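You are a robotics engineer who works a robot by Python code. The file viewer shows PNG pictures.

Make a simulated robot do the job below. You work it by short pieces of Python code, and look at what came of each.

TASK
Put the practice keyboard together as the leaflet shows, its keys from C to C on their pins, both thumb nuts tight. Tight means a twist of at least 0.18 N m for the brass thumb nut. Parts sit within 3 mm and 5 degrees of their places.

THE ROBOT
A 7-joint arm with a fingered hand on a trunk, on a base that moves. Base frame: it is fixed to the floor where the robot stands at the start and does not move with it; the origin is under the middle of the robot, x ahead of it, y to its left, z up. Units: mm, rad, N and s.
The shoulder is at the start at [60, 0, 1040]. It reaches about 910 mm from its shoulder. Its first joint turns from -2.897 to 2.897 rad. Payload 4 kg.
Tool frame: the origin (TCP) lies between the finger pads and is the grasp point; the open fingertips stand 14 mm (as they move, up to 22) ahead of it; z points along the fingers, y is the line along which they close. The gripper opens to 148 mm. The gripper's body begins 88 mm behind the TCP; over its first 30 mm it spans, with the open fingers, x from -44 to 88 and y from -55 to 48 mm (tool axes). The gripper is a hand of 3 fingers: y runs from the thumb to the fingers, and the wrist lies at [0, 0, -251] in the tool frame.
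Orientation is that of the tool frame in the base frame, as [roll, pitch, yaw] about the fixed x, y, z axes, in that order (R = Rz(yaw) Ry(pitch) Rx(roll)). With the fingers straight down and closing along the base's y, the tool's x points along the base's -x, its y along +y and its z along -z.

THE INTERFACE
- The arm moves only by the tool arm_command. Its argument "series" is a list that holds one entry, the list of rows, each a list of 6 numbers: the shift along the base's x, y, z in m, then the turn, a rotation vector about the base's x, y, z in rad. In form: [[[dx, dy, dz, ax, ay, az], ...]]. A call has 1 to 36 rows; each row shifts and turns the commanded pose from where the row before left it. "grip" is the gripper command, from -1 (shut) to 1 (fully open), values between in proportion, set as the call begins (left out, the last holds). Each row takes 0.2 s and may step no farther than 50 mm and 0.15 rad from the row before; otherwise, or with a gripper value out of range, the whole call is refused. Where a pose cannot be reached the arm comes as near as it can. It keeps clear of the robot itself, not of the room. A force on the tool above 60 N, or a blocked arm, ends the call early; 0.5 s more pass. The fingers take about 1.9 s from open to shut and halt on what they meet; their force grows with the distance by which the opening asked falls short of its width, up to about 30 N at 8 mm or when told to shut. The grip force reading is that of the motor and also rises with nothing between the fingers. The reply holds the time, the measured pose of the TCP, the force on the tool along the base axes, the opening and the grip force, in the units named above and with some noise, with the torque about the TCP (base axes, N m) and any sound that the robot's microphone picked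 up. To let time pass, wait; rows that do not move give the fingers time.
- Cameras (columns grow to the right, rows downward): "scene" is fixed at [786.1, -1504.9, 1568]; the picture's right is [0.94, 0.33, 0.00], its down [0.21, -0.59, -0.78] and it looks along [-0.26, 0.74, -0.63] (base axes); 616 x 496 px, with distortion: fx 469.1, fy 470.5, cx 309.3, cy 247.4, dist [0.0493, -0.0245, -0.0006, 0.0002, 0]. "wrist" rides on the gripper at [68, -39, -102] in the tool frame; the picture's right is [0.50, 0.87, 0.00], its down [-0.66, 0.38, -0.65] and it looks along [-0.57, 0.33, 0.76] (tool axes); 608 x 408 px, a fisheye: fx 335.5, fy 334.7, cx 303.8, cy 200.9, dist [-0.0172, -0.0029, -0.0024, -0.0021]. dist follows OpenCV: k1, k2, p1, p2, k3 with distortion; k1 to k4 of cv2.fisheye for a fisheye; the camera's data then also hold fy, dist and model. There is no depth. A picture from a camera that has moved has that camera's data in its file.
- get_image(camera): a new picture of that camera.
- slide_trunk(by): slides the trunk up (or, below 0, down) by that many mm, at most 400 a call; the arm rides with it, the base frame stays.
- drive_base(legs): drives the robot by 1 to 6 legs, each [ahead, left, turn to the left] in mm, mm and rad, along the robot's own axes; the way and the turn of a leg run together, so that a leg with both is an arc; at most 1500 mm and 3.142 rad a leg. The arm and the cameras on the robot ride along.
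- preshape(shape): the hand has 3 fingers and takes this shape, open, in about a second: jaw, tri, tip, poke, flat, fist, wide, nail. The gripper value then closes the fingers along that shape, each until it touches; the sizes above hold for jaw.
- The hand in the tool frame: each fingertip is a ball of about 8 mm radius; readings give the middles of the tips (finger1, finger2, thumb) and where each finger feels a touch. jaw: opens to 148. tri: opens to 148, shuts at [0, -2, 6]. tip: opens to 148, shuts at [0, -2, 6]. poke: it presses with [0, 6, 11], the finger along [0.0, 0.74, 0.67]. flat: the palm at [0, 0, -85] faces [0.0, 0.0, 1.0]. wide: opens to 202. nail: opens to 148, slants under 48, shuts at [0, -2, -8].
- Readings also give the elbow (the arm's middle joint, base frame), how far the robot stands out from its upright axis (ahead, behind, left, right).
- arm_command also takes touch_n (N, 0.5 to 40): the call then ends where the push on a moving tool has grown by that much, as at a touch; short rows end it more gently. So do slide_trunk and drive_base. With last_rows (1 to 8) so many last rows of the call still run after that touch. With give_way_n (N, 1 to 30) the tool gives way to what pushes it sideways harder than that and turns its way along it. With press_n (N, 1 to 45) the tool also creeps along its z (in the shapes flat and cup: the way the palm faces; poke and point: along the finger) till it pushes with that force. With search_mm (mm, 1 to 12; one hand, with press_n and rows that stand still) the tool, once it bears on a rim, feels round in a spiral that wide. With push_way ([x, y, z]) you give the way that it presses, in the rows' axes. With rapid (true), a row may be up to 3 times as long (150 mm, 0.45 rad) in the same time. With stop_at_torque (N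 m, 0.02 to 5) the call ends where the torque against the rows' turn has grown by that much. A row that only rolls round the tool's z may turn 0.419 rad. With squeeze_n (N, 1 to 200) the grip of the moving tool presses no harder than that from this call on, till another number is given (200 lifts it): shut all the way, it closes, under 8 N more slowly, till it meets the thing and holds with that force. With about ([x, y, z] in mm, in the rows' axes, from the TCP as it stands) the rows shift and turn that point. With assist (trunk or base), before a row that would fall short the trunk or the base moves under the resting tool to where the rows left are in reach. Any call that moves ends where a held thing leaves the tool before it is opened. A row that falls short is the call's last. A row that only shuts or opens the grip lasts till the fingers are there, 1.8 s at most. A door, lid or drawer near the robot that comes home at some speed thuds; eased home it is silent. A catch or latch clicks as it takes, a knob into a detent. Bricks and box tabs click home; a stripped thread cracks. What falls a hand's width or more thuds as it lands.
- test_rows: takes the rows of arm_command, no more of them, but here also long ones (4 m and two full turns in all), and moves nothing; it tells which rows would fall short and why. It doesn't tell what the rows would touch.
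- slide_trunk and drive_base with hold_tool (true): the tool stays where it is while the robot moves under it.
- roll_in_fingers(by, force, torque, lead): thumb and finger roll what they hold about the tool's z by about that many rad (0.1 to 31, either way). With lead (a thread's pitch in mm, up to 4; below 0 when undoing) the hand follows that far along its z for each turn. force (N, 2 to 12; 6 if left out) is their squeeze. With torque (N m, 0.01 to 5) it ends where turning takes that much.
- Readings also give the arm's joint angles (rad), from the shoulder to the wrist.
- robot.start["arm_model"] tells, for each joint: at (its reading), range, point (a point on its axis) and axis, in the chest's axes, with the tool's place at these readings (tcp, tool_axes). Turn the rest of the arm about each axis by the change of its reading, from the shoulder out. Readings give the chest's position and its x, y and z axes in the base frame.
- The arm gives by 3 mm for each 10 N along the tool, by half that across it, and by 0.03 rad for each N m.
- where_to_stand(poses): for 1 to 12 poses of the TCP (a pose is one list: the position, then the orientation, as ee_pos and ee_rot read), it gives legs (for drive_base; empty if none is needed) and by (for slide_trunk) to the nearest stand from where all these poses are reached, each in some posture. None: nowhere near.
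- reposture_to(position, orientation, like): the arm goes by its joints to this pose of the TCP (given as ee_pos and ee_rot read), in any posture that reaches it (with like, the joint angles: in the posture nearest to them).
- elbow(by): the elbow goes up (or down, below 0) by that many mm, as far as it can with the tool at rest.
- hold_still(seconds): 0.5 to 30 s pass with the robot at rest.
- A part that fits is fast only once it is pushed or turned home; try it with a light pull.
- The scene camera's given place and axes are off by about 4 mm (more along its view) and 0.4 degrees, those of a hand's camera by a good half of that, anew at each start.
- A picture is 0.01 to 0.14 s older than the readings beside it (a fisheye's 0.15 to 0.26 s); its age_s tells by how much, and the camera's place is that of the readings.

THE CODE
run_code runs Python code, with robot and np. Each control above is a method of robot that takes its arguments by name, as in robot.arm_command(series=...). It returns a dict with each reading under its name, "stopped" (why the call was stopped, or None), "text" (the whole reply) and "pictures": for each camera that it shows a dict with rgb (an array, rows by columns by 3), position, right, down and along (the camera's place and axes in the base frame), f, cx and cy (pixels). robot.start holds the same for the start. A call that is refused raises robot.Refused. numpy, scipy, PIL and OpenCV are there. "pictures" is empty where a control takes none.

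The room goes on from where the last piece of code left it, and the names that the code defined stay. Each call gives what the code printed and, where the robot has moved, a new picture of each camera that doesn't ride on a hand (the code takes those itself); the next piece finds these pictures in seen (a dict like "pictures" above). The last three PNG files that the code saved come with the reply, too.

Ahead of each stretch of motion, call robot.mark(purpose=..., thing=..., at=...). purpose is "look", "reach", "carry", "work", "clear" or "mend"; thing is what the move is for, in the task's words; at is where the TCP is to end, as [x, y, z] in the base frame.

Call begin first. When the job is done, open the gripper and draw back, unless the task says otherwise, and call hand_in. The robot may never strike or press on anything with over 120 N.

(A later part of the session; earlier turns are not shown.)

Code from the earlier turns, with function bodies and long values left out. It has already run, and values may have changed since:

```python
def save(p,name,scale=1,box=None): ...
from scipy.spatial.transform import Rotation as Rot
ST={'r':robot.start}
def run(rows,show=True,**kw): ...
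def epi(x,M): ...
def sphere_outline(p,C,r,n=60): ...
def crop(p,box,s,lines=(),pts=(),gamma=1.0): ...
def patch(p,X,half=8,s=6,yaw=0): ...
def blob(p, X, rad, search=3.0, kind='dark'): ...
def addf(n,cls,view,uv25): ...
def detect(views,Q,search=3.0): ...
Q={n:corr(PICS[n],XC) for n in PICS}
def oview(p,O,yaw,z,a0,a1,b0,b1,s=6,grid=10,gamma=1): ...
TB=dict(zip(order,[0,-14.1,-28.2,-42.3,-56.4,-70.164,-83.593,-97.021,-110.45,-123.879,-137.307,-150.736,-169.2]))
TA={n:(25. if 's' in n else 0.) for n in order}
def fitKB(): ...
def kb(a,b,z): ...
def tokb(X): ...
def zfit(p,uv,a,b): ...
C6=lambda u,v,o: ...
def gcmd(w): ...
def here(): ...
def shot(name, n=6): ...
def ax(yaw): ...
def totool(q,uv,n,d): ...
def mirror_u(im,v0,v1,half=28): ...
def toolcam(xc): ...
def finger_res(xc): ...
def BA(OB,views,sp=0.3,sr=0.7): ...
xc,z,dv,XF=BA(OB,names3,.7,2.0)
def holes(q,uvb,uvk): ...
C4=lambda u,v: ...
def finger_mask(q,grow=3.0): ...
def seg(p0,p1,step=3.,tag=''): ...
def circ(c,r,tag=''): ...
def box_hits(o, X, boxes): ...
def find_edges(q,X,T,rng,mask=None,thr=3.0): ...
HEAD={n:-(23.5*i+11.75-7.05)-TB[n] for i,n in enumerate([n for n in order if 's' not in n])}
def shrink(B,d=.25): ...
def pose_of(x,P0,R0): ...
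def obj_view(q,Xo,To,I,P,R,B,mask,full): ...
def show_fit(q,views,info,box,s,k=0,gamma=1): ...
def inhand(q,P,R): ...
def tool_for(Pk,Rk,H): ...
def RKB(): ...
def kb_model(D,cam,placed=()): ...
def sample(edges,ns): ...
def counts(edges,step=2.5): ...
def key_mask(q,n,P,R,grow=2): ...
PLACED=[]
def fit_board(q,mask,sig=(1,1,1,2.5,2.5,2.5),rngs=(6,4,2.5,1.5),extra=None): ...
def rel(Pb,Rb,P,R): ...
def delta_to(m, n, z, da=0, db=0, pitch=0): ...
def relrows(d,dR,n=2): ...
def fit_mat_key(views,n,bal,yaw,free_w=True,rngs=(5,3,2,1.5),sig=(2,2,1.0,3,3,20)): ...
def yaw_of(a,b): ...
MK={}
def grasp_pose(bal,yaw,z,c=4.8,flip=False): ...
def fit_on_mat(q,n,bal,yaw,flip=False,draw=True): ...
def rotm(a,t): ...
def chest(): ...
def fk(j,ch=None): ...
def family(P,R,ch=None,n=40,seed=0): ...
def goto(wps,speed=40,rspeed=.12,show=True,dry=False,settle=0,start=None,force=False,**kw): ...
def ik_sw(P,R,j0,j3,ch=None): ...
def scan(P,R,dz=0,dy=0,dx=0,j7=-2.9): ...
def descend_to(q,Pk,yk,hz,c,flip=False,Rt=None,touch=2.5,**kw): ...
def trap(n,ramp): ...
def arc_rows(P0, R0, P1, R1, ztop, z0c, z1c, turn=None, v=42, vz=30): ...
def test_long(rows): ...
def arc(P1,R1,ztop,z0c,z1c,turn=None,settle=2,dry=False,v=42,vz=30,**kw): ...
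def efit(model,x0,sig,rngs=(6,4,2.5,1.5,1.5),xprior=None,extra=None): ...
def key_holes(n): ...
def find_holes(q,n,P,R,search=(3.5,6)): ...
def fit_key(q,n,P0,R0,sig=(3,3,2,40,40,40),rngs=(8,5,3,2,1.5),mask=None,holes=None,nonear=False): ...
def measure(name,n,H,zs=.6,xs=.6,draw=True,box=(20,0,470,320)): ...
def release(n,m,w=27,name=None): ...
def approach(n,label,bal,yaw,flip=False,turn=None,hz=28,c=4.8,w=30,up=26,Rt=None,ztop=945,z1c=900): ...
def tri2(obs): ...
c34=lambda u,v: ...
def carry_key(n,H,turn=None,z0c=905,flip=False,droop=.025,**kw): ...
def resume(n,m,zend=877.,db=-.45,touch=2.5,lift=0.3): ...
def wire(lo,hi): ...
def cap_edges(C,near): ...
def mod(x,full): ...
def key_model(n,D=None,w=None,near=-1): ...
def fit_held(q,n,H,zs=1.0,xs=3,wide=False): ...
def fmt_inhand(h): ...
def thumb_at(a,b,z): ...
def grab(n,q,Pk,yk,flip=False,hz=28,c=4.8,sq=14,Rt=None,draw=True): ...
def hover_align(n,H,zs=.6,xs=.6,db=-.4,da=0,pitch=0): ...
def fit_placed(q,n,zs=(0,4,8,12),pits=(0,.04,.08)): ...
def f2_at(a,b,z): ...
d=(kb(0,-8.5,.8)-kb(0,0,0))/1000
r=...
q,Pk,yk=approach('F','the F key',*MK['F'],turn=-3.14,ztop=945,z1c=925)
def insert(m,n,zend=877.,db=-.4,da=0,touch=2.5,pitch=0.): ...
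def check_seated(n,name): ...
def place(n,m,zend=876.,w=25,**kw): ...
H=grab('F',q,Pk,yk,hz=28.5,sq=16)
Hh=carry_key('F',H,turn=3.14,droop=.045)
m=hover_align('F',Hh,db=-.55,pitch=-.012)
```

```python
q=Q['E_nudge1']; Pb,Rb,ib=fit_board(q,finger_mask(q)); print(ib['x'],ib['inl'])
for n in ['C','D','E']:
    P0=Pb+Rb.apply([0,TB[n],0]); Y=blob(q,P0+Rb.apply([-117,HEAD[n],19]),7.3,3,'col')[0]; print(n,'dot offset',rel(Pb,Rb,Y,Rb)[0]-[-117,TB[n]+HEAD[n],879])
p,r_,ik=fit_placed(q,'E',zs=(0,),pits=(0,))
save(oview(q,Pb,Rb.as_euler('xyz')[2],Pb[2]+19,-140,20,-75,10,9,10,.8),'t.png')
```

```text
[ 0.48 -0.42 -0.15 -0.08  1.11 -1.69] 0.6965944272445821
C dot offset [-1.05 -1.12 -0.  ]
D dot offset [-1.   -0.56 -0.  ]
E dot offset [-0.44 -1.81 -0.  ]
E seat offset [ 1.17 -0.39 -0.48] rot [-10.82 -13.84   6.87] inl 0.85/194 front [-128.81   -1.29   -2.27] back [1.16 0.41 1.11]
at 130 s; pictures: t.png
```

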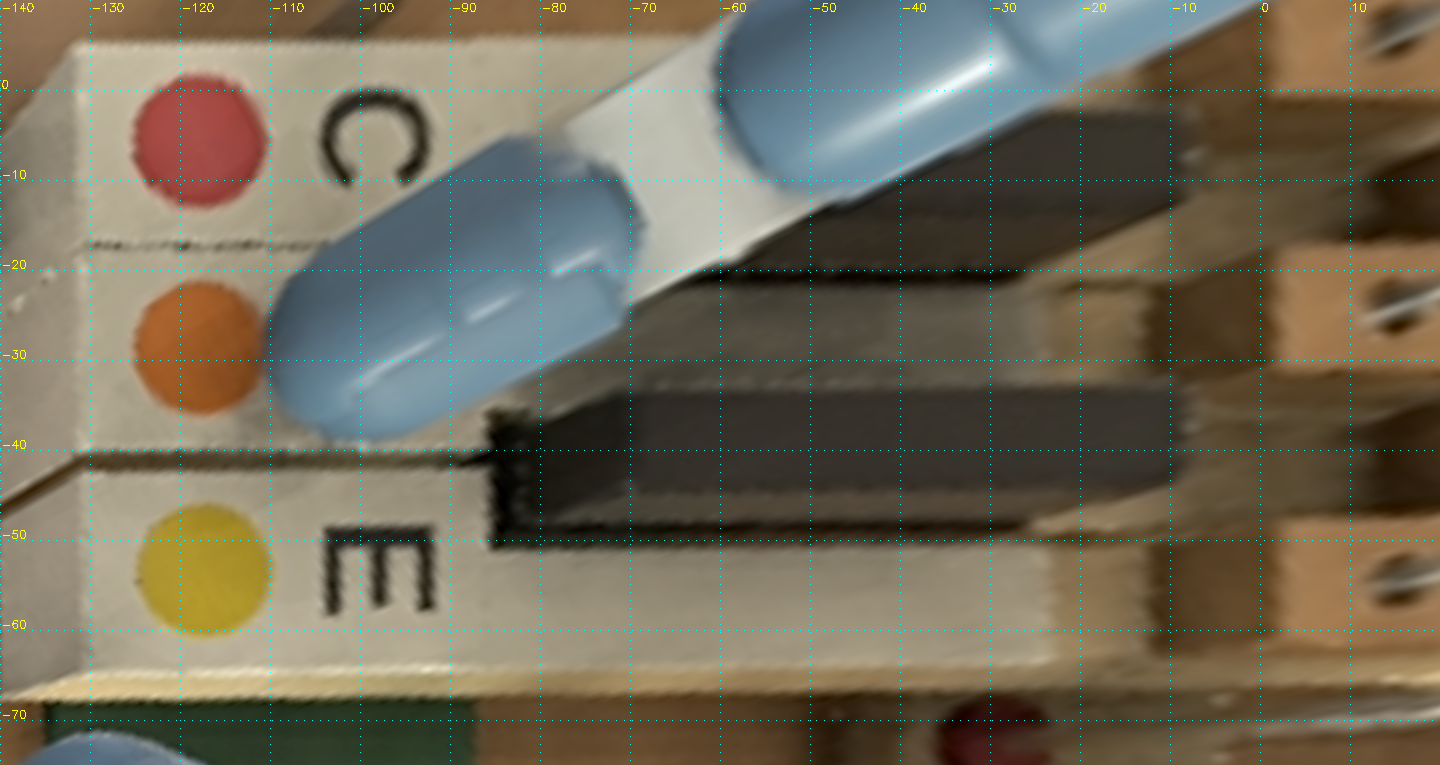

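```python
def delta_to(m,n,z,da=0,db=0,pitch=0,yaw=0):
    Pk=m['Pb']+m['Rb'].apply([TA[n]+da,TB[n]+db,z-860]); Rk=m['Rb']*Rot.from_rotvec([0,pitch,yaw])
    Pt,Rt=tool_for(Pk,Rk,m['H']); return Pt-m['q']['P'],Rt*m['q']['R'].inv()
def insert(m,n,zend=877.,db=-.4,da=0,touch=2.5,pitch=0.,yaw=0.):
    z0=m['p'][2]; z1=min(z0-.5,895.); e1,e2=m['e1'],m['e2']; rv=m['r'].as_rotvec()
    d,dR=delta_to(m,n,z1,da,db,pitch if abs(rv[1]-pitch)>.012 else rv[1],yaw if abs(rv[2]-yaw)>.003 else rv[2])
    if abs(rv[0])<.02:   # leave a small roll alone
        Pk=m['Pb']+m['Rb'].apply([TA[n]+da,TB[n]+db,z1-860]); Rk=m['Rb']*Rot.from_rotvec([rv[0],pitch if abs(rv[1]-pitch)>.012 else rv[1],yaw if abs(rv[2]-yaw)>.003 else rv[2]])
        Pt,Rt=tool_for(Pk,Rk,m['H']); d,dR=Pt-m['q']['P'],Rt*m['q']['R'].inv()
    k=int(np.ceil((z1-5-zend)/4)); rows=relrows(d,dR,1)+[[0,0,-.0025,0,0,0]]*2+[[0,0,-(z1-5-zend)/k/1000,0,0,0]]*k
    r=run(rows+[[0]*6]*2,touch_n=touch); print('mean',r.get('mean force'),r.get('touch')); return r
def hover_align(n,H,zs=.6,xs=.6,db=-.4,da=0,pitch=0,yaw=0):
    m=measure(n+'_hov',n,H,zs,xs,draw=False)
    if m['ik']['inl']<.7 or m['ib']['inl']<.7 or len(m['ik']['holes'])<4 or np.abs(m['e1'][:2]).max()>6: measure(n+'_hov',n,H,zs,xs); raise RuntimeError('doubtful fit')
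    d,dR=delta_to(m,n,895.8,da,db,pitch,yaw); run(relrows(d,dR,2)+[[0]*6]*2,show=False)
    return measure(n+'_hov2',n,m['H'],.3,.3)
place('F',m,zend=876,db=-.65,pitch=-.01,yaw=.008)
```

```text
{'t': 132.3, 'stopped': None, 'ee_pos': [491.9, -631.0, 904.6], 'ee_rot': [-3.064, 0.063, 3.034], 'wrist_force': [0.1, 0.3, 0.3], 'moment': [-0.02, -0.03, 0.02], 'width': 14.4, 'gripper_force': 16.0}
mean [-0.22, 0.41, 0.03] [None, None, [-0.3, -10.6, 5.1]]
in hand [ 1.1  -3.09 26.86] rot(mrad) [73.2 11.7  1. ] key inl 0.71/156 holes [0.09 0.03 0.1  0.12] board inl 0.87/454 [-0.22 -0.65  0.88 -2.32  0.5  -0.61]
 bal hole [ -0.23   0.31 875.97] back hole [ -0.4    1.97 882.  ] rot [ -2.04 -52.44  14.35]
front z 869.1581961330221
in hand [ 1.1  -3.09 26.86] rot(mrad) [73.2 11.7  1. ] key inl 0.71/156 holes [0.09 0.03 0.1  0.12] board inl 0.87/454 [-0.22 -0.65  0.88 -2.32  0.5  -0.61]
 bal hole [ -0.23   0.31 875.97] back hole [ -0.4    1.97 882.  ] rot [ -2.04 -52.44  14.35]
Traceback (most recent call last):
  File "code81", line 18, in <module>
    place('F',m,zend=876,db=-.65,pitch=-.01,yaw=.008)
    ~~~~~^^^^^^^^^^^^^^^^^^^^^^^^^^^^^^^^^^^^^^^^^^^^
  File "code79", line 15, in place
    if m2['e2'][2]>880.5 or front>878.2: measure(n+'_in',n,m['H'],.3,.3); raise RuntimeError('check before release')
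                                                                          ^^^^^^^^^^^^^^^^^^^^^^^^^^^^^^^^^^^^^^^^^^
RuntimeError: check before release
at 132 s; pictures: scene, m.png
```

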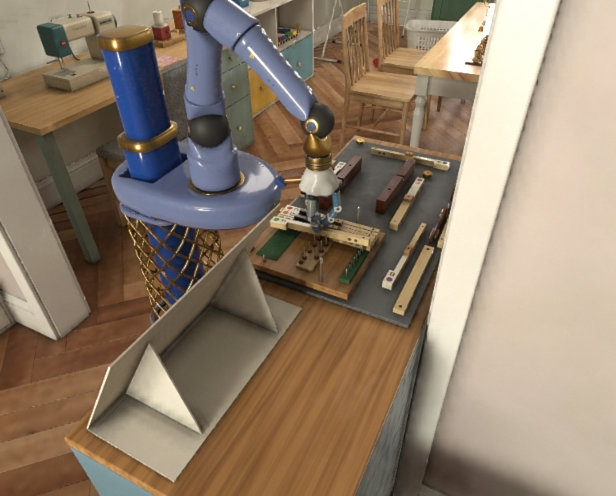

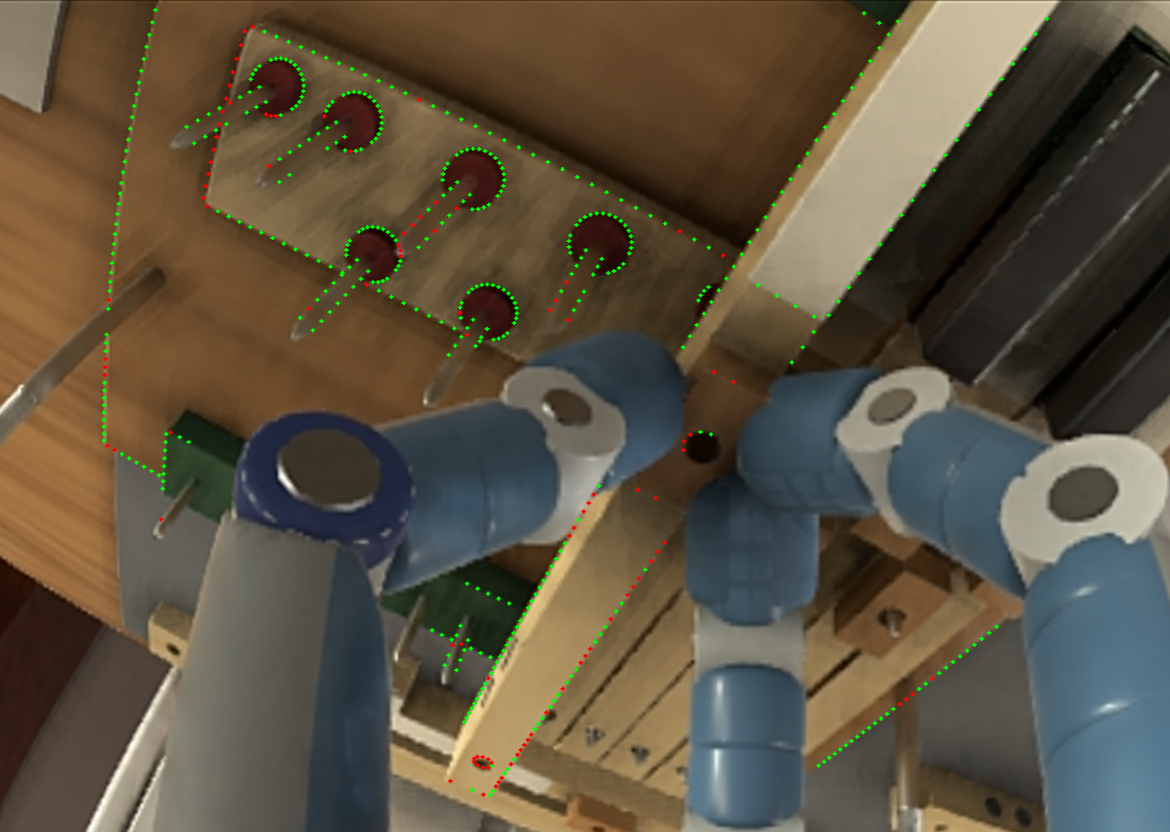

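```python
m2=ST['m2']; rv=m2['r'].as_rotvec()
d,dR=delta_to(m2,'F',876.5,0,-.35,rv[1],.002); print(d,dR.as_rotvec()*1000)
robot.mark(purpose='carry',thing='the F key',at=(here()[0]+d).tolist())
r=run(relrows(d,dR,2)+[[0]*6]*2,touch_n=4)
m3=measure('F_in2','F',m2['H'],.3,.3); print(r.get('mean force'))
```

```text
[ 0.21 -0.74  0.54] [  2.34  -0.31 -12.29]
{'t': 133.3, 'stopped': None, 'ee_pos': [492.4, -631.7, 905.5], 'ee_rot': [-3.064, 0.064, 3.024], 'wrist_force': [-0.6, 1.3, -0.4], 'moment': [0.01, 0.01, 0.05], 'width': 14.4, 'gripper_force': 15.4}
in hand [ 2.01 -2.96 26.74] rot(mrad) [76.7 49.2  3. ] key inl 0.90/155 holes [ 0.2   0.14 -0.03 -0.02] board inl 0.86/445 [-0.13 -0.21  0.96 -1.55  0.26 -0.46]
 bal hole [ -0.39  -0.82 876.68] back hole [ -0.4   -0.18 878.43] rot [  1.42 -15.19   5.53]
[0.31, 0.74, -0.49]
at 133 s; pictures: scene, m.png
```

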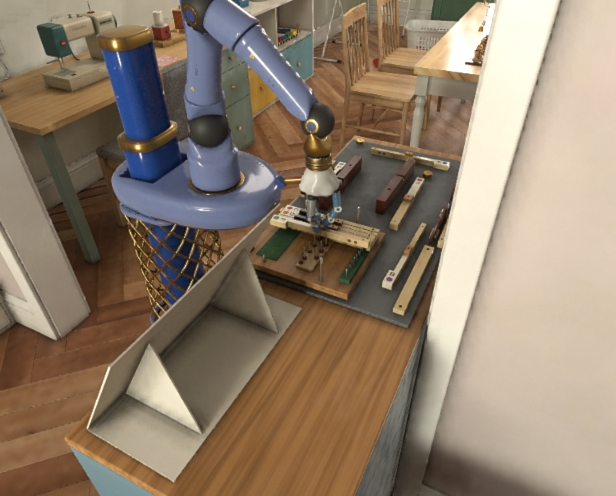

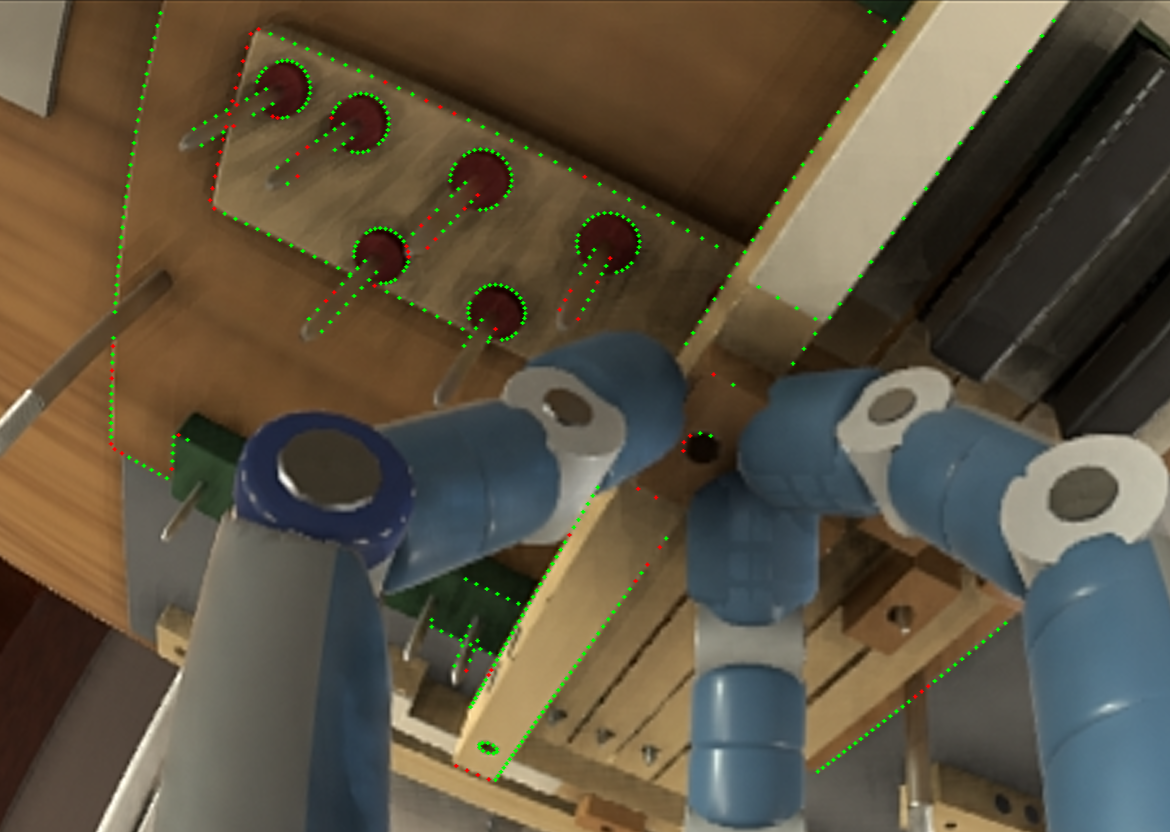

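```python
run([[0,0,-.0015,0,0,0]],touch_n=2.5,show=False)
release('F',m3,25)
```

```text
STOPPED stopped in row 1: the force on the tool changed by as much as was asked; the commanded pose now lies on the row's line, as far along as the tool got
{'t': 136.0, 'stopped': None, 'ee_pos': [492.7, -631.2, 903.6], 'ee_rot': [-3.064, 0.066, 3.025], 'wrist_force': [0.3, -0.1, 0.8], 'moment': [-0.03, 0.01, 0.0], 'width': 26.0, 'gripper_force': 0.1}
[[16.5, 10.0, 5.6], [-17.3, 9.6, 5.6], [-0.3, -20.4, 6.0]] None []
F seat offset [ 0.54  0.06 -1.22] rot [-4.73 -8.54  3.3 ] inl 0.91/177 front [-129.46   -0.37   -2.33] back [ 0.53  0.44 -0.24]
at 136 s; pictures: scene, r.png
```

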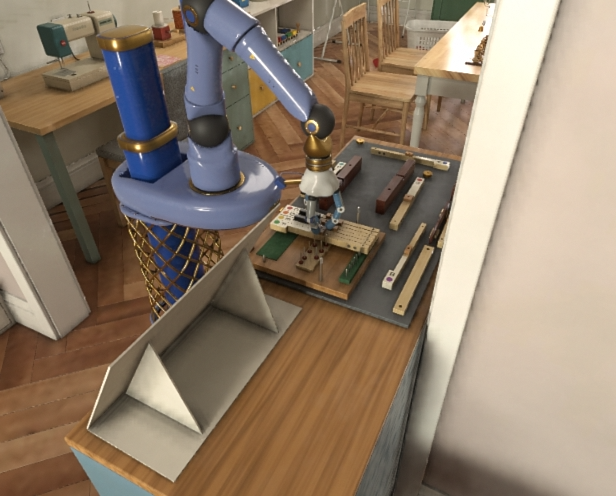

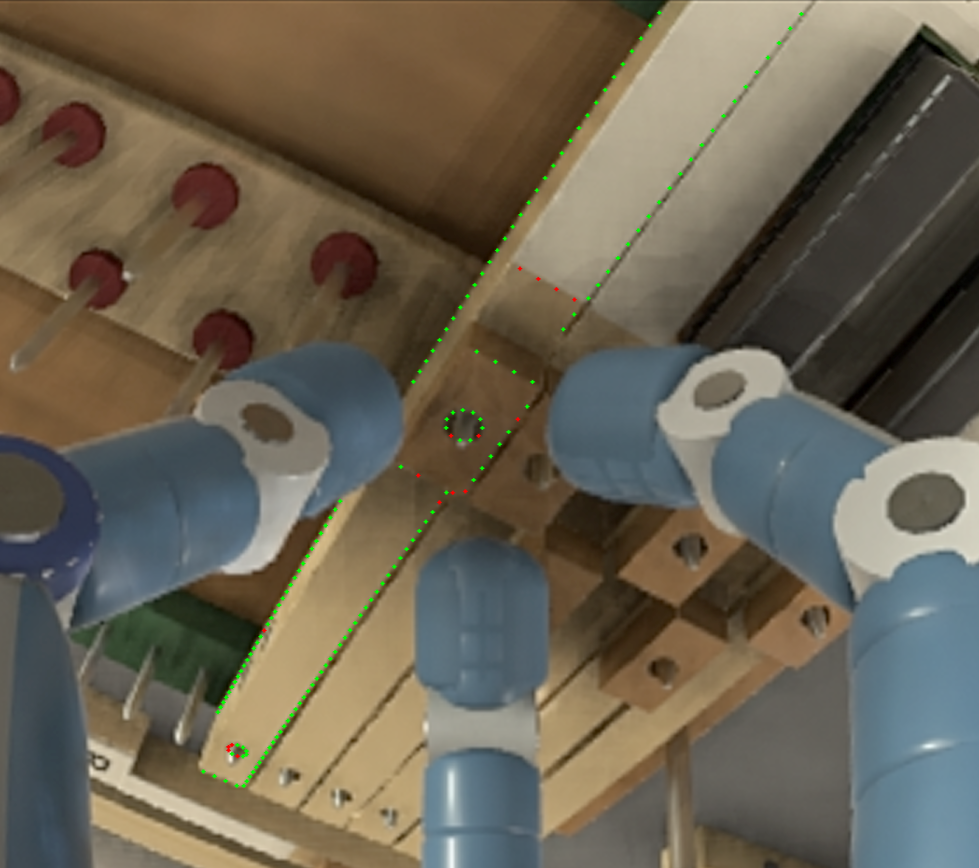

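```python
PLACED.append('F')
q,Pk,yk=approach('Fs','a black key for F sharp',np.array([382.5,-319.5]),1.43,turn=1.55,ztop=945,z1c=905,w=28)
```

```text
{'t': 140.1, 'stopped': None, 'ee_pos': [378.0, -320.8, 883.5], 'ee_rot': [3.141, 0.001, -1.712], 'wrist_force': [0.7, -1.3, 0.5], 'moment': [-0.01, 0.01, 0.0], 'width': 27.9, 'gripper_force': 0.0}
rows 20 err [ 0.04 -0.78 -1.12] [ 1.3  1.1 -0.2] j [0.344, 0.248, 1.105, 2.365, -0.347, 0.695, -2.093] tips [[18.9, 11.2, 6.4], [-19.2, 10.7, 6.6], [-0.6, -22.3, 6.1]] None
Fs on mat [ 382.51 -318.76  831.83] yaw 1.429 moved [0.01 0.74 0.83] inl 0.96/200 score 187
at 140 s; pictures: scene, m.png
```

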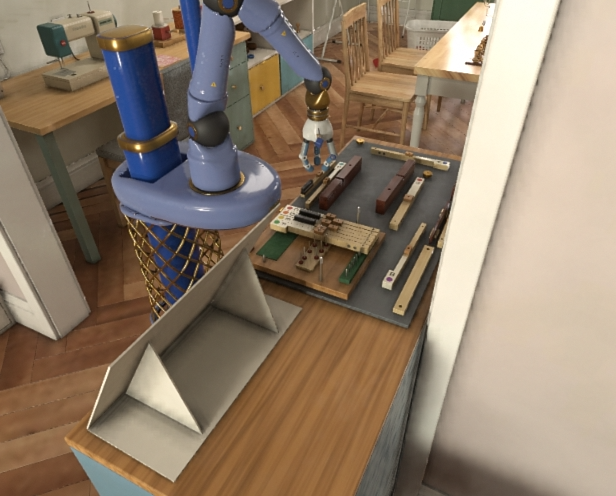

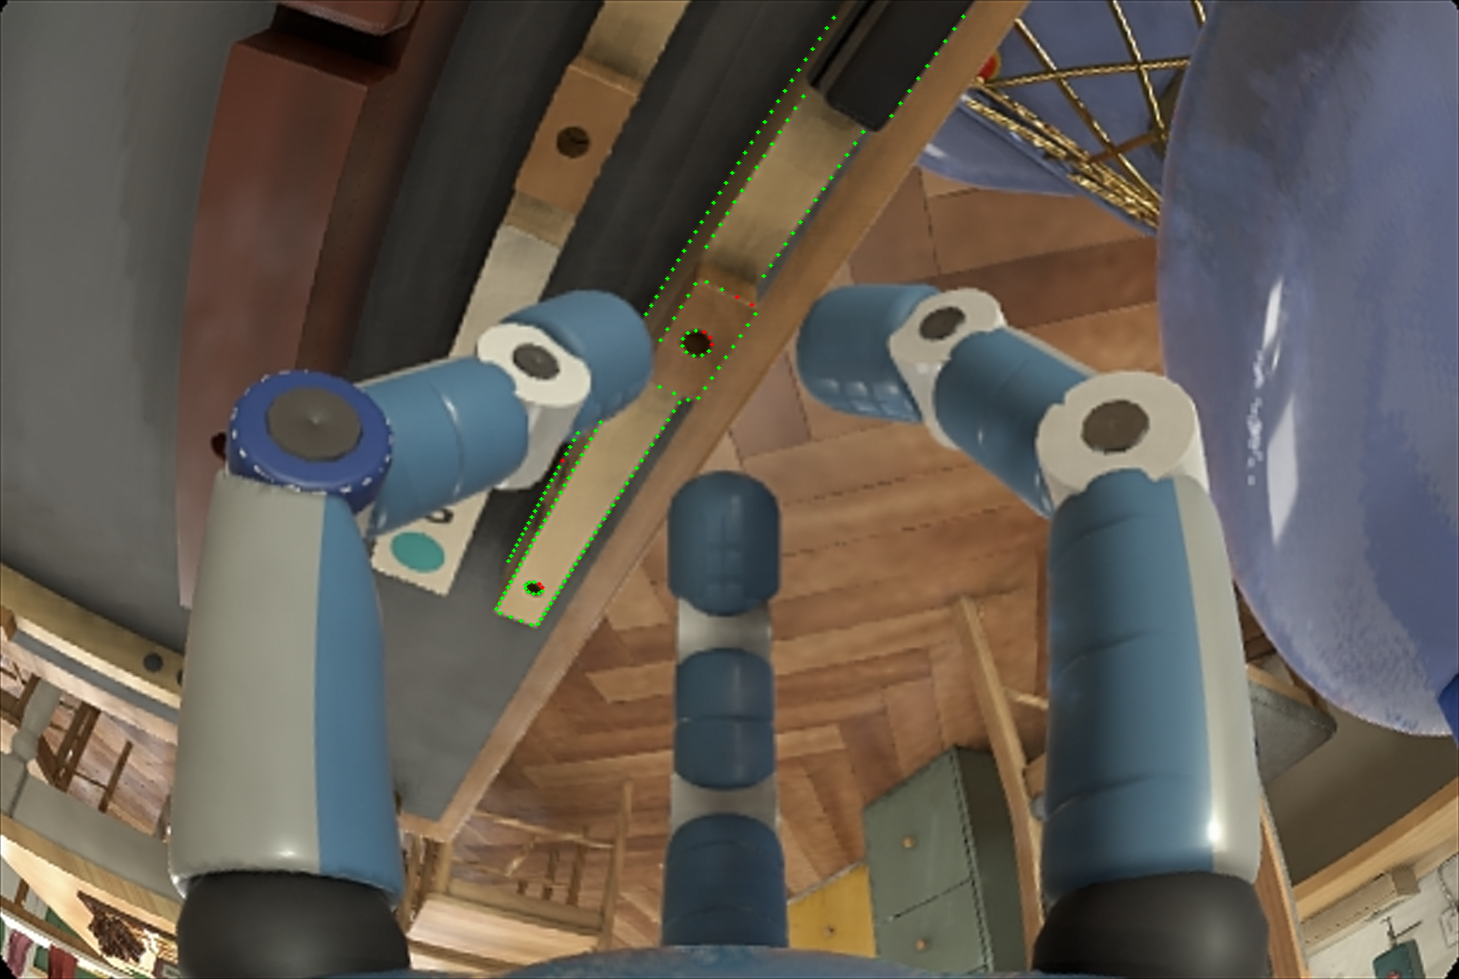

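```python
def step_to(m,n,z,db=-.4,da=0,pitch=0.,yaw=0.,touch=2.5,vz=3.0,name='s'):
    rv=m['r'].as_rotvec(); z0=m['p'][2]
    rt=[rv[0] if abs(rv[0])<.015 else 0,pitch if abs(rv[1]-pitch)>.01 else rv[1],yaw if abs(rv[2]-yaw)>.0035 else rv[2]]
    z1=max(z0-1,z); Pk=m['Pb']+m['Rb'].apply([TA[n]+da,TB[n]+db,z1-860]); Rk=m['Rb']*Rot.from_rotvec(rt)
    Pt,Rt=tool_for(Pk,Rk,m['H']); d,dR=Pt-m['q']['P'],Rt*m['q']['R'].inv()
    k=int(np.ceil((z1-z)/vz)); rows=relrows(d,dR,1)+[[0,0,-(z1-z)/max(k,1)/1000,0,0,0]]*k
    r=run(rows+[[0]*6]*2,touch_n=touch,show=False); print('force',r.get('mean force'),r['wrist_force'],'touch',r.get('touch'))
    return measure(n+'_'+name,n,m['H'],.3,.3),r
def place(n,m,zend=876.,w=25,**kw):
    m1,r=step_to(m,n,889.,name='s1',**kw); ST['m2']=m1
    if m1['p'][2]>891 : raise RuntimeError('balance pin not in')
    m2,r=step_to(m1,n,zend,name='s2',**kw); ST['m2']=m2
    front=(m2['p']+m2['r'].apply([-109 if 's' in n else -130,0,0]))[2]; print('front z',front)
    if m2['e2'][2]>880.3 or front>878.0: raise RuntimeError('check before release')
    release(n,m2,w)
    if abs(ST['seat'][2])<2.5: PLACED.append(n)
    else: print('NOT SEATED')
H=grab('Fs',q,Pk,yk,hz=28.5,sq=16)
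Hh=carry_key('Fs',H,turn=-1.55,droop=.03)
m=hover_align('Fs',Hh,db=-.3,da=.3,pitch=-.012)
place('Fs',m,zend=876,db=-.3,da=.3,pitch=-.012)
```

```text
{'t': 141.7, 'stopped': None, 'ee_pos': [377.4, -317.3, 861.9], 'ee_rot': [3.141, 0.0, -1.714], 'wrist_force': [0.4, -0.1, 0.2], 'moment': [0.0, 0.0, -0.02], 'width': 27.9, 'gripper_force': 0.1}
[0.51, 0.1, -0.28] [[18.9, 11.2, 6.4], [-19.2, 10.7, 6.6], [-0.6, -22.3, 6.1]] None
Fs on mat [ 382.86 -318.42  831.21] yaw 1.428 moved [0.36 0.34 0.21] inl 0.94/216 score 186
in hand [ 0.39 -5.44 29.73] rot(mrad) [-0.3  0.6 -0.6]
{'t': 143.0, 'stopped': None, 'ee_pos': [377.4, -317.3, 861.9], 'ee_rot': [3.141, 0.0, -1.714], 'wrist_force': [2.0, 0.1, 0.0], 'moment': [-0.03, -0.01, 0.0], 'width': 15.2, 'gripper_force': 16.3}
[[6.6, 6.7, 3.1], [-5.5, 7.4, 3.4], [0.3, -15.6, 6.1]] [[4.0, 3.0, 3.9], [-4.1, 2.7, 4.6], [0.2, -10.3, 4.5]]
in hand [ 0.46 -2.81 28.34] rot(mrad) [77.   4.5 -6.5] inl 0.85 [ 0.2   0.13 -0.27 -0.17]
{'t': 147.5, 'stopped': None, 'ee_pos': [516.4, -648.1, 926.9], 'ee_rot': [-3.069, 0.037, 3.028], 'wrist_force': [0.9, -0.5, -0.5], 'moment': [0.0, 0.02, 0.01], 'width': 14.8, 'gripper_force': 16.4}
rows 22 err [ 0.57 -1.2  -2.27] [ 3.6 -3.9  0.4] j [0.853, 0.386, 0.73, 1.93, -0.41, 0.908, -1.484] tips [[4.5, 7.0, 2.8], [-5.5, 7.4, 3.4], [0.3, -15.6, 6.1]] [None, None, [0.3, -10.7, 5.2]]
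in hand [ 0.8  -3.16 28.45] rot(mrad) [75.4 19.1 -1.3] key inl 0.69/124 holes [ 0.19  0.1  -0.1  -0.04] board inl 0.91/370 [ 0.39  0.66  0.37 -1.91 -0.77  1.  ]
 bal hole [  0.77  -1.38 897.59] back hole [  0.76  -1.03 899.18] rot [  4.1  -17.7    3.96]
in hand [ 0.8  -3.16 28.45] rot(mrad) [75.4 19.1 -1.3] key inl 0.69/124 holes [ 0.19  0.1  -0.1  -0.04] board inl 0.91/370 [ 0.39  0.66  0.37 -1.91 -0.77  1.  ]
 bal hole [  0.77  -1.38 897.59] back hole [  0.76  -1.03 899.18] rot [  4.1  -17.7    3.96]
Traceback (most recent call last):
  File "code85", line 21, in <module>
    m=hover_align('Fs',Hh,db=-.3,da=.3,pitch=-.012)
  File "code81", line 15, in hover_align
    if m['ik']['inl']<.7 or m['ib']['inl']<.7 or len(m['ik']['holes'])<4 or np.abs(m['e1'][:2]).max()>6: measure(n+'_hov',n,H,zs,xs); raise RuntimeError('doubtful fit')
                                                                                                                                      ^^^^^^^^^^^^^^^^^^^^^^^^^^^^^^^^^^
RuntimeError: doubtful fit
at 148 s; pictures: scene, m.png
```

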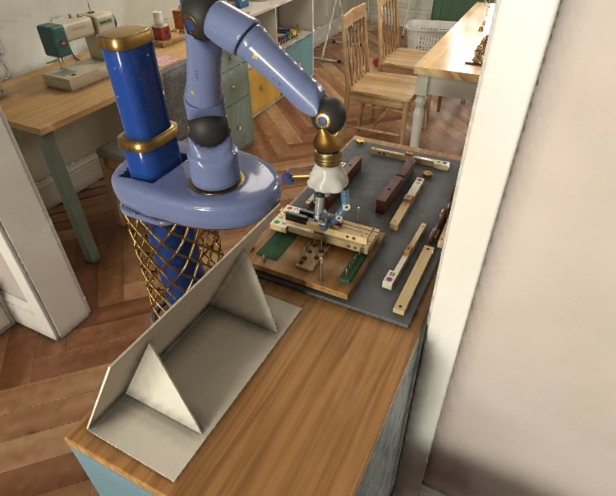

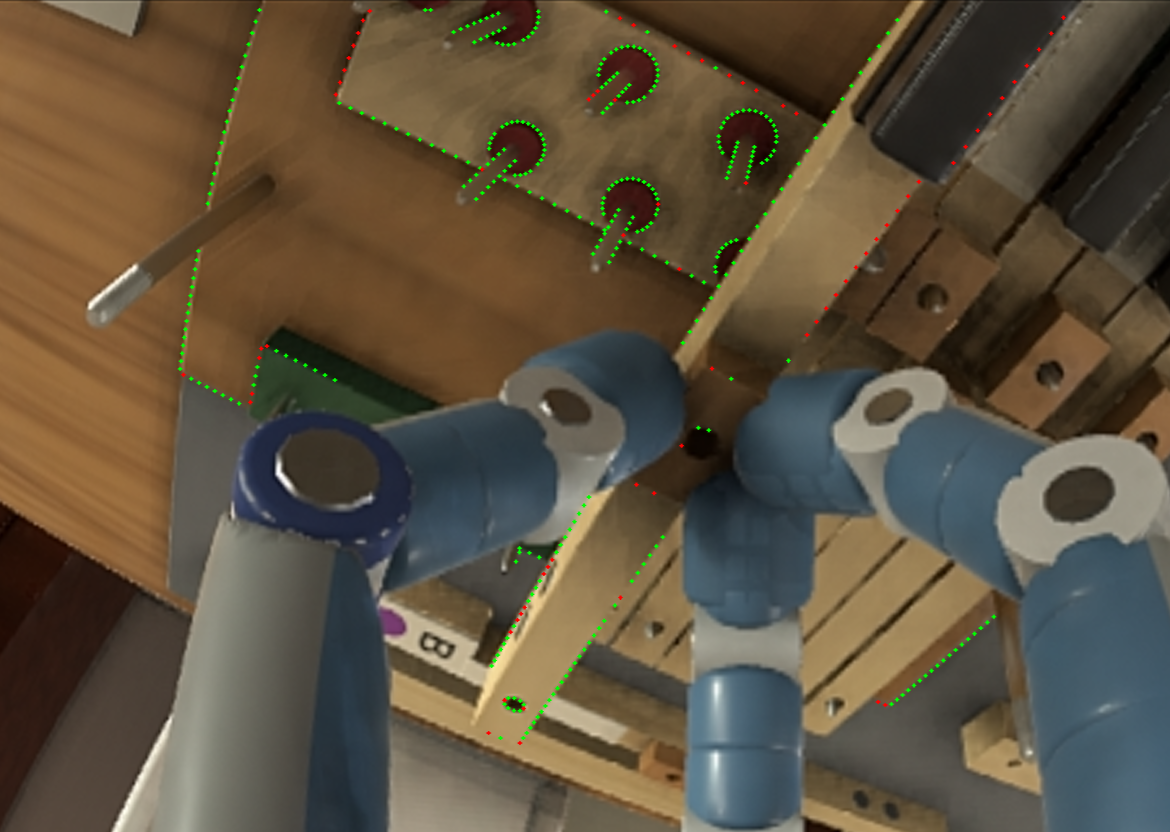

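```python
def hover_align(n,H,zs=.6,xs=.6,db=-.4,da=0,pitch=0,yaw=0):
    m=measure(n+'_hov',n,H,zs,xs,draw=False)
    if m['ik']['inl']<.6 or m['ib']['inl']<.7 or len(m['ik']['holes'])<4 or np.abs(m['e1'][:2]).max()>6: measure(n+'_hov',n,H,zs,xs); raise RuntimeError('doubtful fit')
    d,dR=delta_to(m,n,895.3,da,db,pitch,yaw); run(relrows(d,dR,2)+[[0]*6]*2,show=False)
    return measure(n+'_hov2',n,m['H'],.3,.3)
m=hover_align('Fs',Hh,db=-.3,da=.5,pitch=-.012)
place('Fs',m,zend=876,db=-.3,da=.5,pitch=-.012)
```

```text
in hand [ 0.8  -3.16 28.45] rot(mrad) [75.4 19.1 -1.3] key inl 0.69/124 holes [ 0.19  0.1  -0.1  -0.04] board inl 0.91/370 [ 0.39  0.66  0.37 -1.91 -0.77  1.  ]
 bal hole [  0.77  -1.38 897.59] back hole [  0.76  -1.03 899.18] rot [  4.1  -17.7    3.96]
in hand [ 0.8  -3.19 28.39] rot(mrad) [73.5 18.7 -1.5] key inl 0.69/126 holes [ 0.2   0.1  -0.11 -0.05] board inl 0.91/388 [ 0.82  0.76  0.06 -1.1  -0.11 -0.2 ]
 bal hole [ -0.17  -0.18 896.63] back hole [ -0.18  -0.6  897.6 ] rot [ -1.72 -10.71  -4.63]
force [-0.1, 0.21, -0.48] [0.9, 0.3, -1.2] touch [None, None, [-0.5, -11.3, 4.9]]
in hand [ 0.87 -3.22 28.32] rot(mrad) [74.6 19.7 -1.6] key inl 0.67/127 holes [ 0.18  0.1  -0.07 -0.05] board inl 0.90/381 [ 0.38  0.83  1.18 -0.97 -0.42 -0.6 ]
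 bal hole [  0.91  -0.52 889.42] back hole [  0.9   -0.12 890.2 ] rot [-1.32 -8.66  4.47]
force [0.1, -0.03, -0.73] [0.1, 0.0, -0.1] touch [None, None, [0.1, -10.8, 5.0]]
in hand [ 0.95 -3.22 28.24] rot(mrad) [75.4 21.  -0.6] key inl 0.72/129 holes [ 0.17  0.09 -0.04 -0.03] board inl 0.87/386 [-0.01  0.81  0.65 -1.19 -0.55  0.26]
 bal hole [  0.19   0.13 876.88] back hole [  0.19  -0.2  877.57] rot [ 0.52 -7.69 -3.69]
front z 876.0415918564896
{'t': 153.0, 'stopped': None, 'ee_pos': [516.9, -646.1, 906.7], 'ee_rot': [-3.066, 0.029, 3.019], 'wrist_force': [0.1, 0.8, 0.2], 'moment': [0.0, 0.03, -0.01], 'width': 25.4, 'gripper_force': 0.1}
[[15.6, 9.8, 5.4], [-16.8, 10.1, 4.7], [0.1, -21.4, 6.0]] None []
Fs seat offset [ 0.48  0.15 -1.25] rot [-10.47  -9.38  -4.72] inl 0.92/150 front [-82.51   0.65  -2.27] back [ 0.48 -0.27 -0.41]
at 153 s; pictures: scene, m.png, r.png
```

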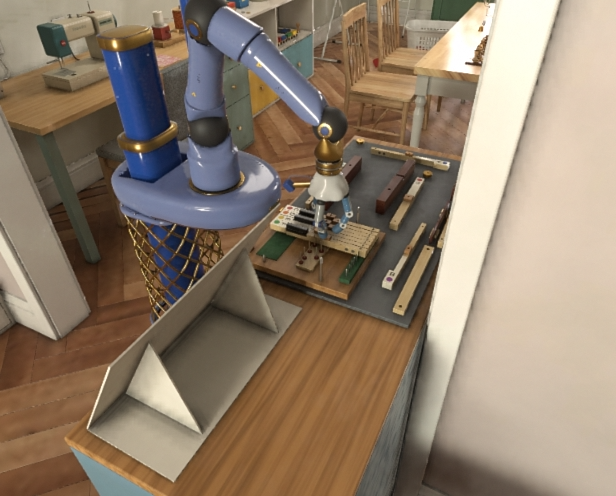

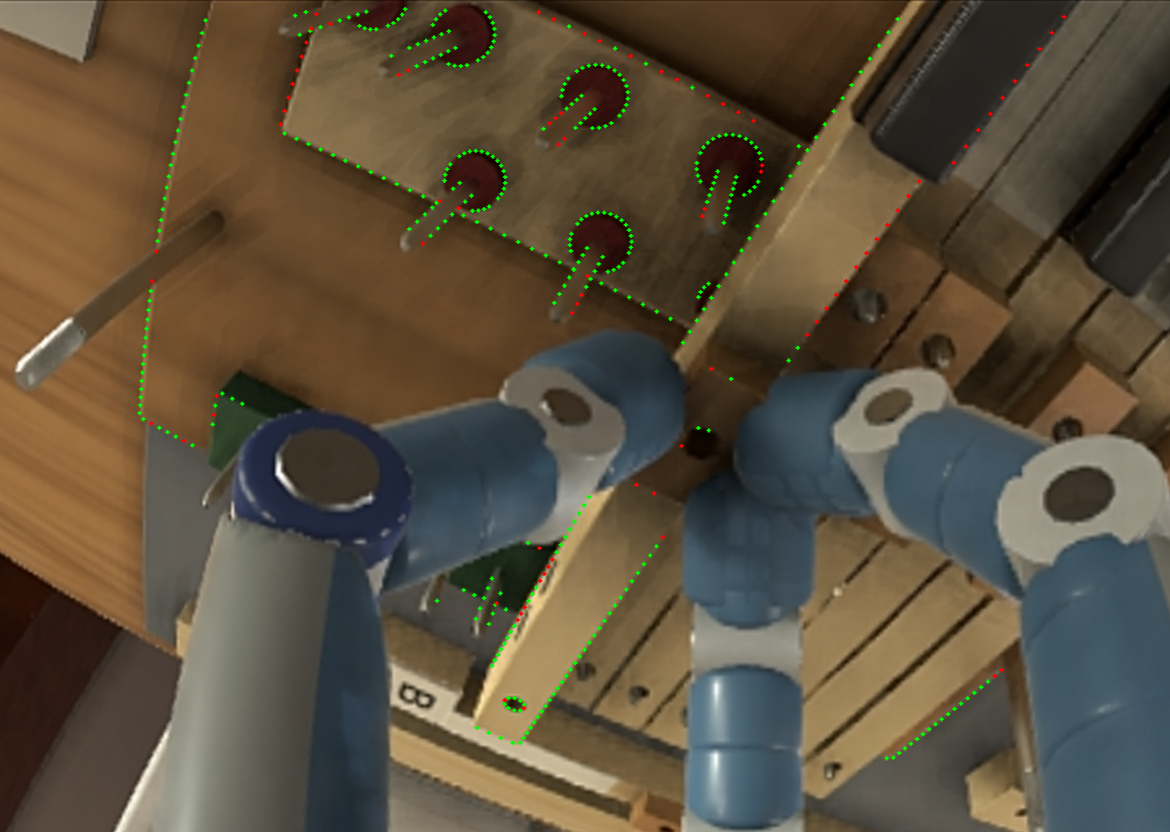

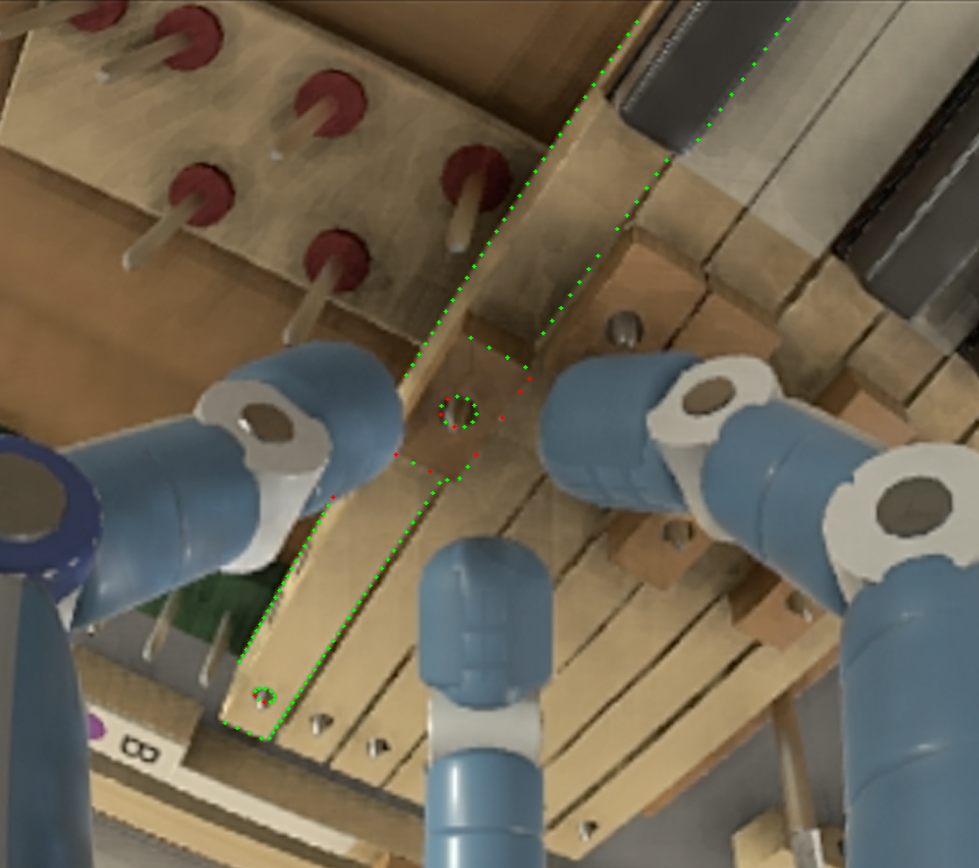

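```python
print(XF['ch1'],XF['ch2'])
def step_to(m,n,z,db=-.4,da=0,pitch=0.,yaw=0.,touch=2.5,vz=3.0,name='s'):
    rv=m['r'].as_rotvec(); z0=m['p'][2]; ky=abs(rv[2]-yaw)<.005
    rt=[rv[0] if abs(rv[0])<.015 else 0,pitch if abs(rv[1]-pitch)>.01 else rv[1],rv[2] if ky else yaw+.003*np.sign(rv[2]-yaw)]
    z1=max(z0-1,z); Pk=m['Pb']+m['Rb'].apply([TA[n]+da,TB[n]+db,z1-860]); Rk=m['Rb']*Rot.from_rotvec(rt)
    Pt,Rt=tool_for(Pk,Rk,m['H']); d,dR=Pt-m['q']['P'],Rt*m['q']['R'].inv(); d[:2]*=.8
    k=int(np.ceil((z1-z)/vz)); rows=relrows(d,dR,1)+[[0,0,-(z1-z)/max(k,1)/1000,0,0,0]]*k
    r=run(rows+[[0]*6]*2,touch_n=touch,show=False); print('force',r.get('mean force'),r['wrist_force'],'touch',r.get('touch'))
    return measure(n+'_'+name,n,m['H'],.3,.3),r
q,Pk,yk=approach('G','the G key',np.array([415.1,-348.8]),-1.686,turn=-1.57,ztop=945,z1c=920,w=28)
```

```text
[ 467.47 -275.61  874.85] [ 609.03 -372.66  874.85]
{'t': 157.4, 'stopped': None, 'ee_pos': [420.6, -350.2, 883.4], 'ee_rot': [3.141, -0.003, 1.457], 'wrist_force': [0.1, 1.2, -0.9], 'moment': [-0.01, 0.03, 0.05], 'width': 28.2, 'gripper_force': 0.0}
rows 21 err [ 0.57 -0.96 -0.95] [ 2.9 -0.5  2.9] j [0.216, 0.243, 0.812, 2.292, -0.271, 0.698, 0.791] tips [[18.8, 10.1, 6.5], [-19.1, 11.6, 5.0], [0.2, -21.3, 5.7]] None
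G on mat [ 416.35 -349.26  831.66] yaw -1.687 moved [ 1.25 -0.46  0.66] inl 0.93/220 score 199
at 157 s; pictures: scene, m.png
```

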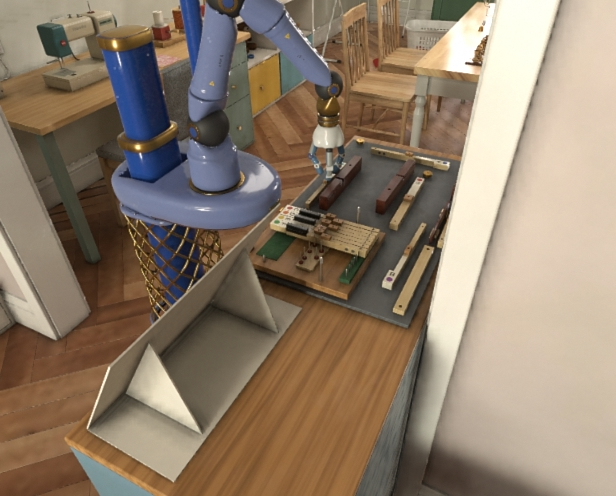

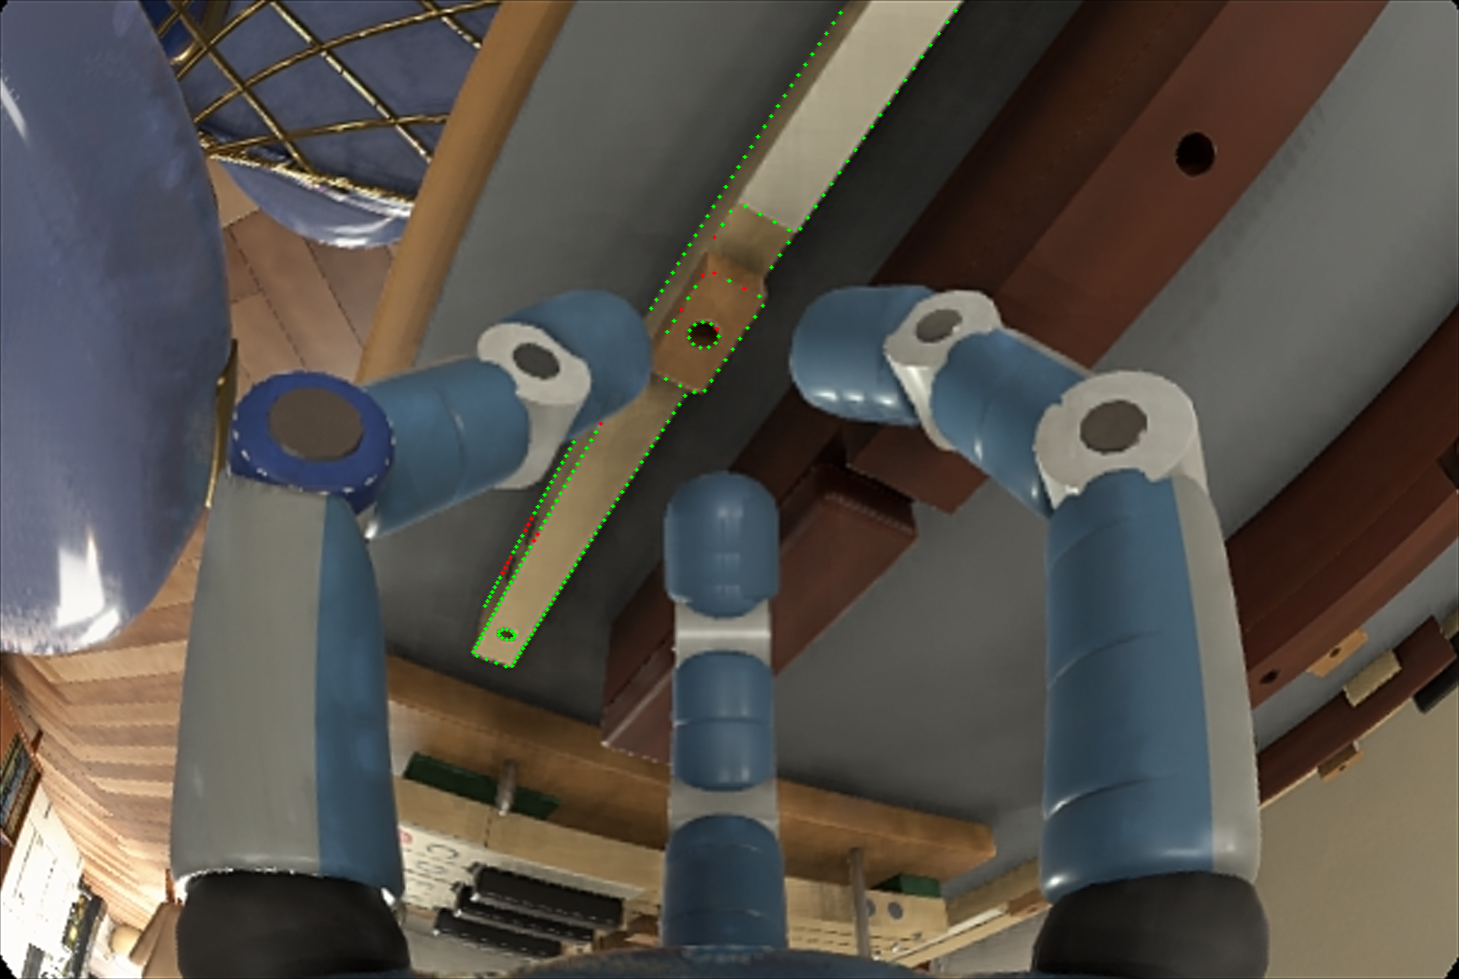

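```python
H=grab('G',q,Pk,yk,hz=28.5,sq=16); Hh=carry_key('G',H,turn=1.57,droop=.045); m=hover_align('G',Hh,db=-.4,da=-.2,pitch=-.012)
print(m.keys() if hasattr(m,'keys') else type(m))
```

```text
{'t': 158.9, 'stopped': None, 'ee_pos': [421.5, -348.6, 860.2], 'ee_rot': [3.141, -0.003, 1.457], 'wrist_force': [-0.4, 0.2, 0.6], 'moment': [-0.03, -0.01, -0.03], 'width': 27.3, 'gripper_force': 0.1}
[-0.61, -0.02, -0.33] [[18.8, 10.1, 6.5], [-18.7, 11.4, 6.0], [0.2, -21.3, 5.7]] [None, [-36.5, 29.3, -14.9], None]
G on mat [ 416.16 -348.13  830.91] yaw -1.688 moved [-0.18  1.13 -0.09] inl 0.94/237 score 225
in hand [ 0.02 -5.11 28.82] rot(mrad) [ 0.2 -1.5 -3.9]
{'t': 160.2, 'stopped': None, 'ee_pos': [421.7, -348.6, 860.2], 'ee_rot': [3.141, -0.003, 1.457], 'wrist_force': [-1.1, -0.7, 0.4], 'moment': [-0.01, -0.01, -0.03], 'width': 16.2, 'gripper_force': 16.0}
[[7.0, 6.8, 2.0], [-4.7, 6.5, 1.9], [0.0, -16.9, 6.4]] [[5.7, 3.4, 3.4], [-3.1, 4.4, 4.2], [0.6, -10.7, 5.4]]
in hand [ 0.95 -2.42 27.04] rot(mrad) [74.8  6.8  9.2] inl 0.90 [ 0.13  0.11 -0.07 -0.03]
{'t': 164.7, 'stopped': None, 'ee_pos': [487.8, -656.5, 929.0], 'ee_rot': [-3.062, 0.055, 3.005], 'wrist_force': [-0.8, 0.3, 0.4], 'moment': [0.03, 0.04, -0.01], 'width': 15.9, 'gripper_force': 16.5}
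rows 22 err [-2.09  0.71  0.2 ] [-5.7 -3.4 -6.6] j [0.806, 0.274, 0.581, 2.03, -0.29, 0.829, -1.602] tips [[7.0, 6.8, 2.0], [-4.7, 6.5, 1.9], [0.0, -16.9, 6.4]] [[4.6, 3.3, 4.4], [-3.4, 4.4, 5.1], [0.3, -10.8, 4.6]]
in hand [ 1.77 -2.86 26.85] rot(mrad) [72.4 29.5 13.8] key inl 0.84/145 holes [ 0.12  0.06  0.02 -0.03] board inl 0.85/384 [-0.97  1.38  0.22 -2.64 -0.84 -0.74]
 bal hole [ -0.88  -0.45 900.54] back hole [ -0.92  -0.69 903.42] rot [ -5.22 -25.04  -2.18]
in hand [ 1.84 -2.9  26.77] rot(mrad) [70.8 30.7 14.3] key inl 0.84/154 holes [ 0.16  0.08 -0.01 -0.03] board inl 0.89/365 [-0.38  0.34  0.91 -0.75 -0.2  -0.4 ]
 bal hole [ -0.92  -0.62 895.03] back hole [ -0.93  -0.86 896.54] rot [ -3.29 -13.1   -2.13]
dict_keys(['q', 'H', 'P', 'R', 'Pb', 'Rb', 'p', 'r', 'ik', 'ib', 'e1', 'e2'])
at 166 s; pictures: scene, m.png
```

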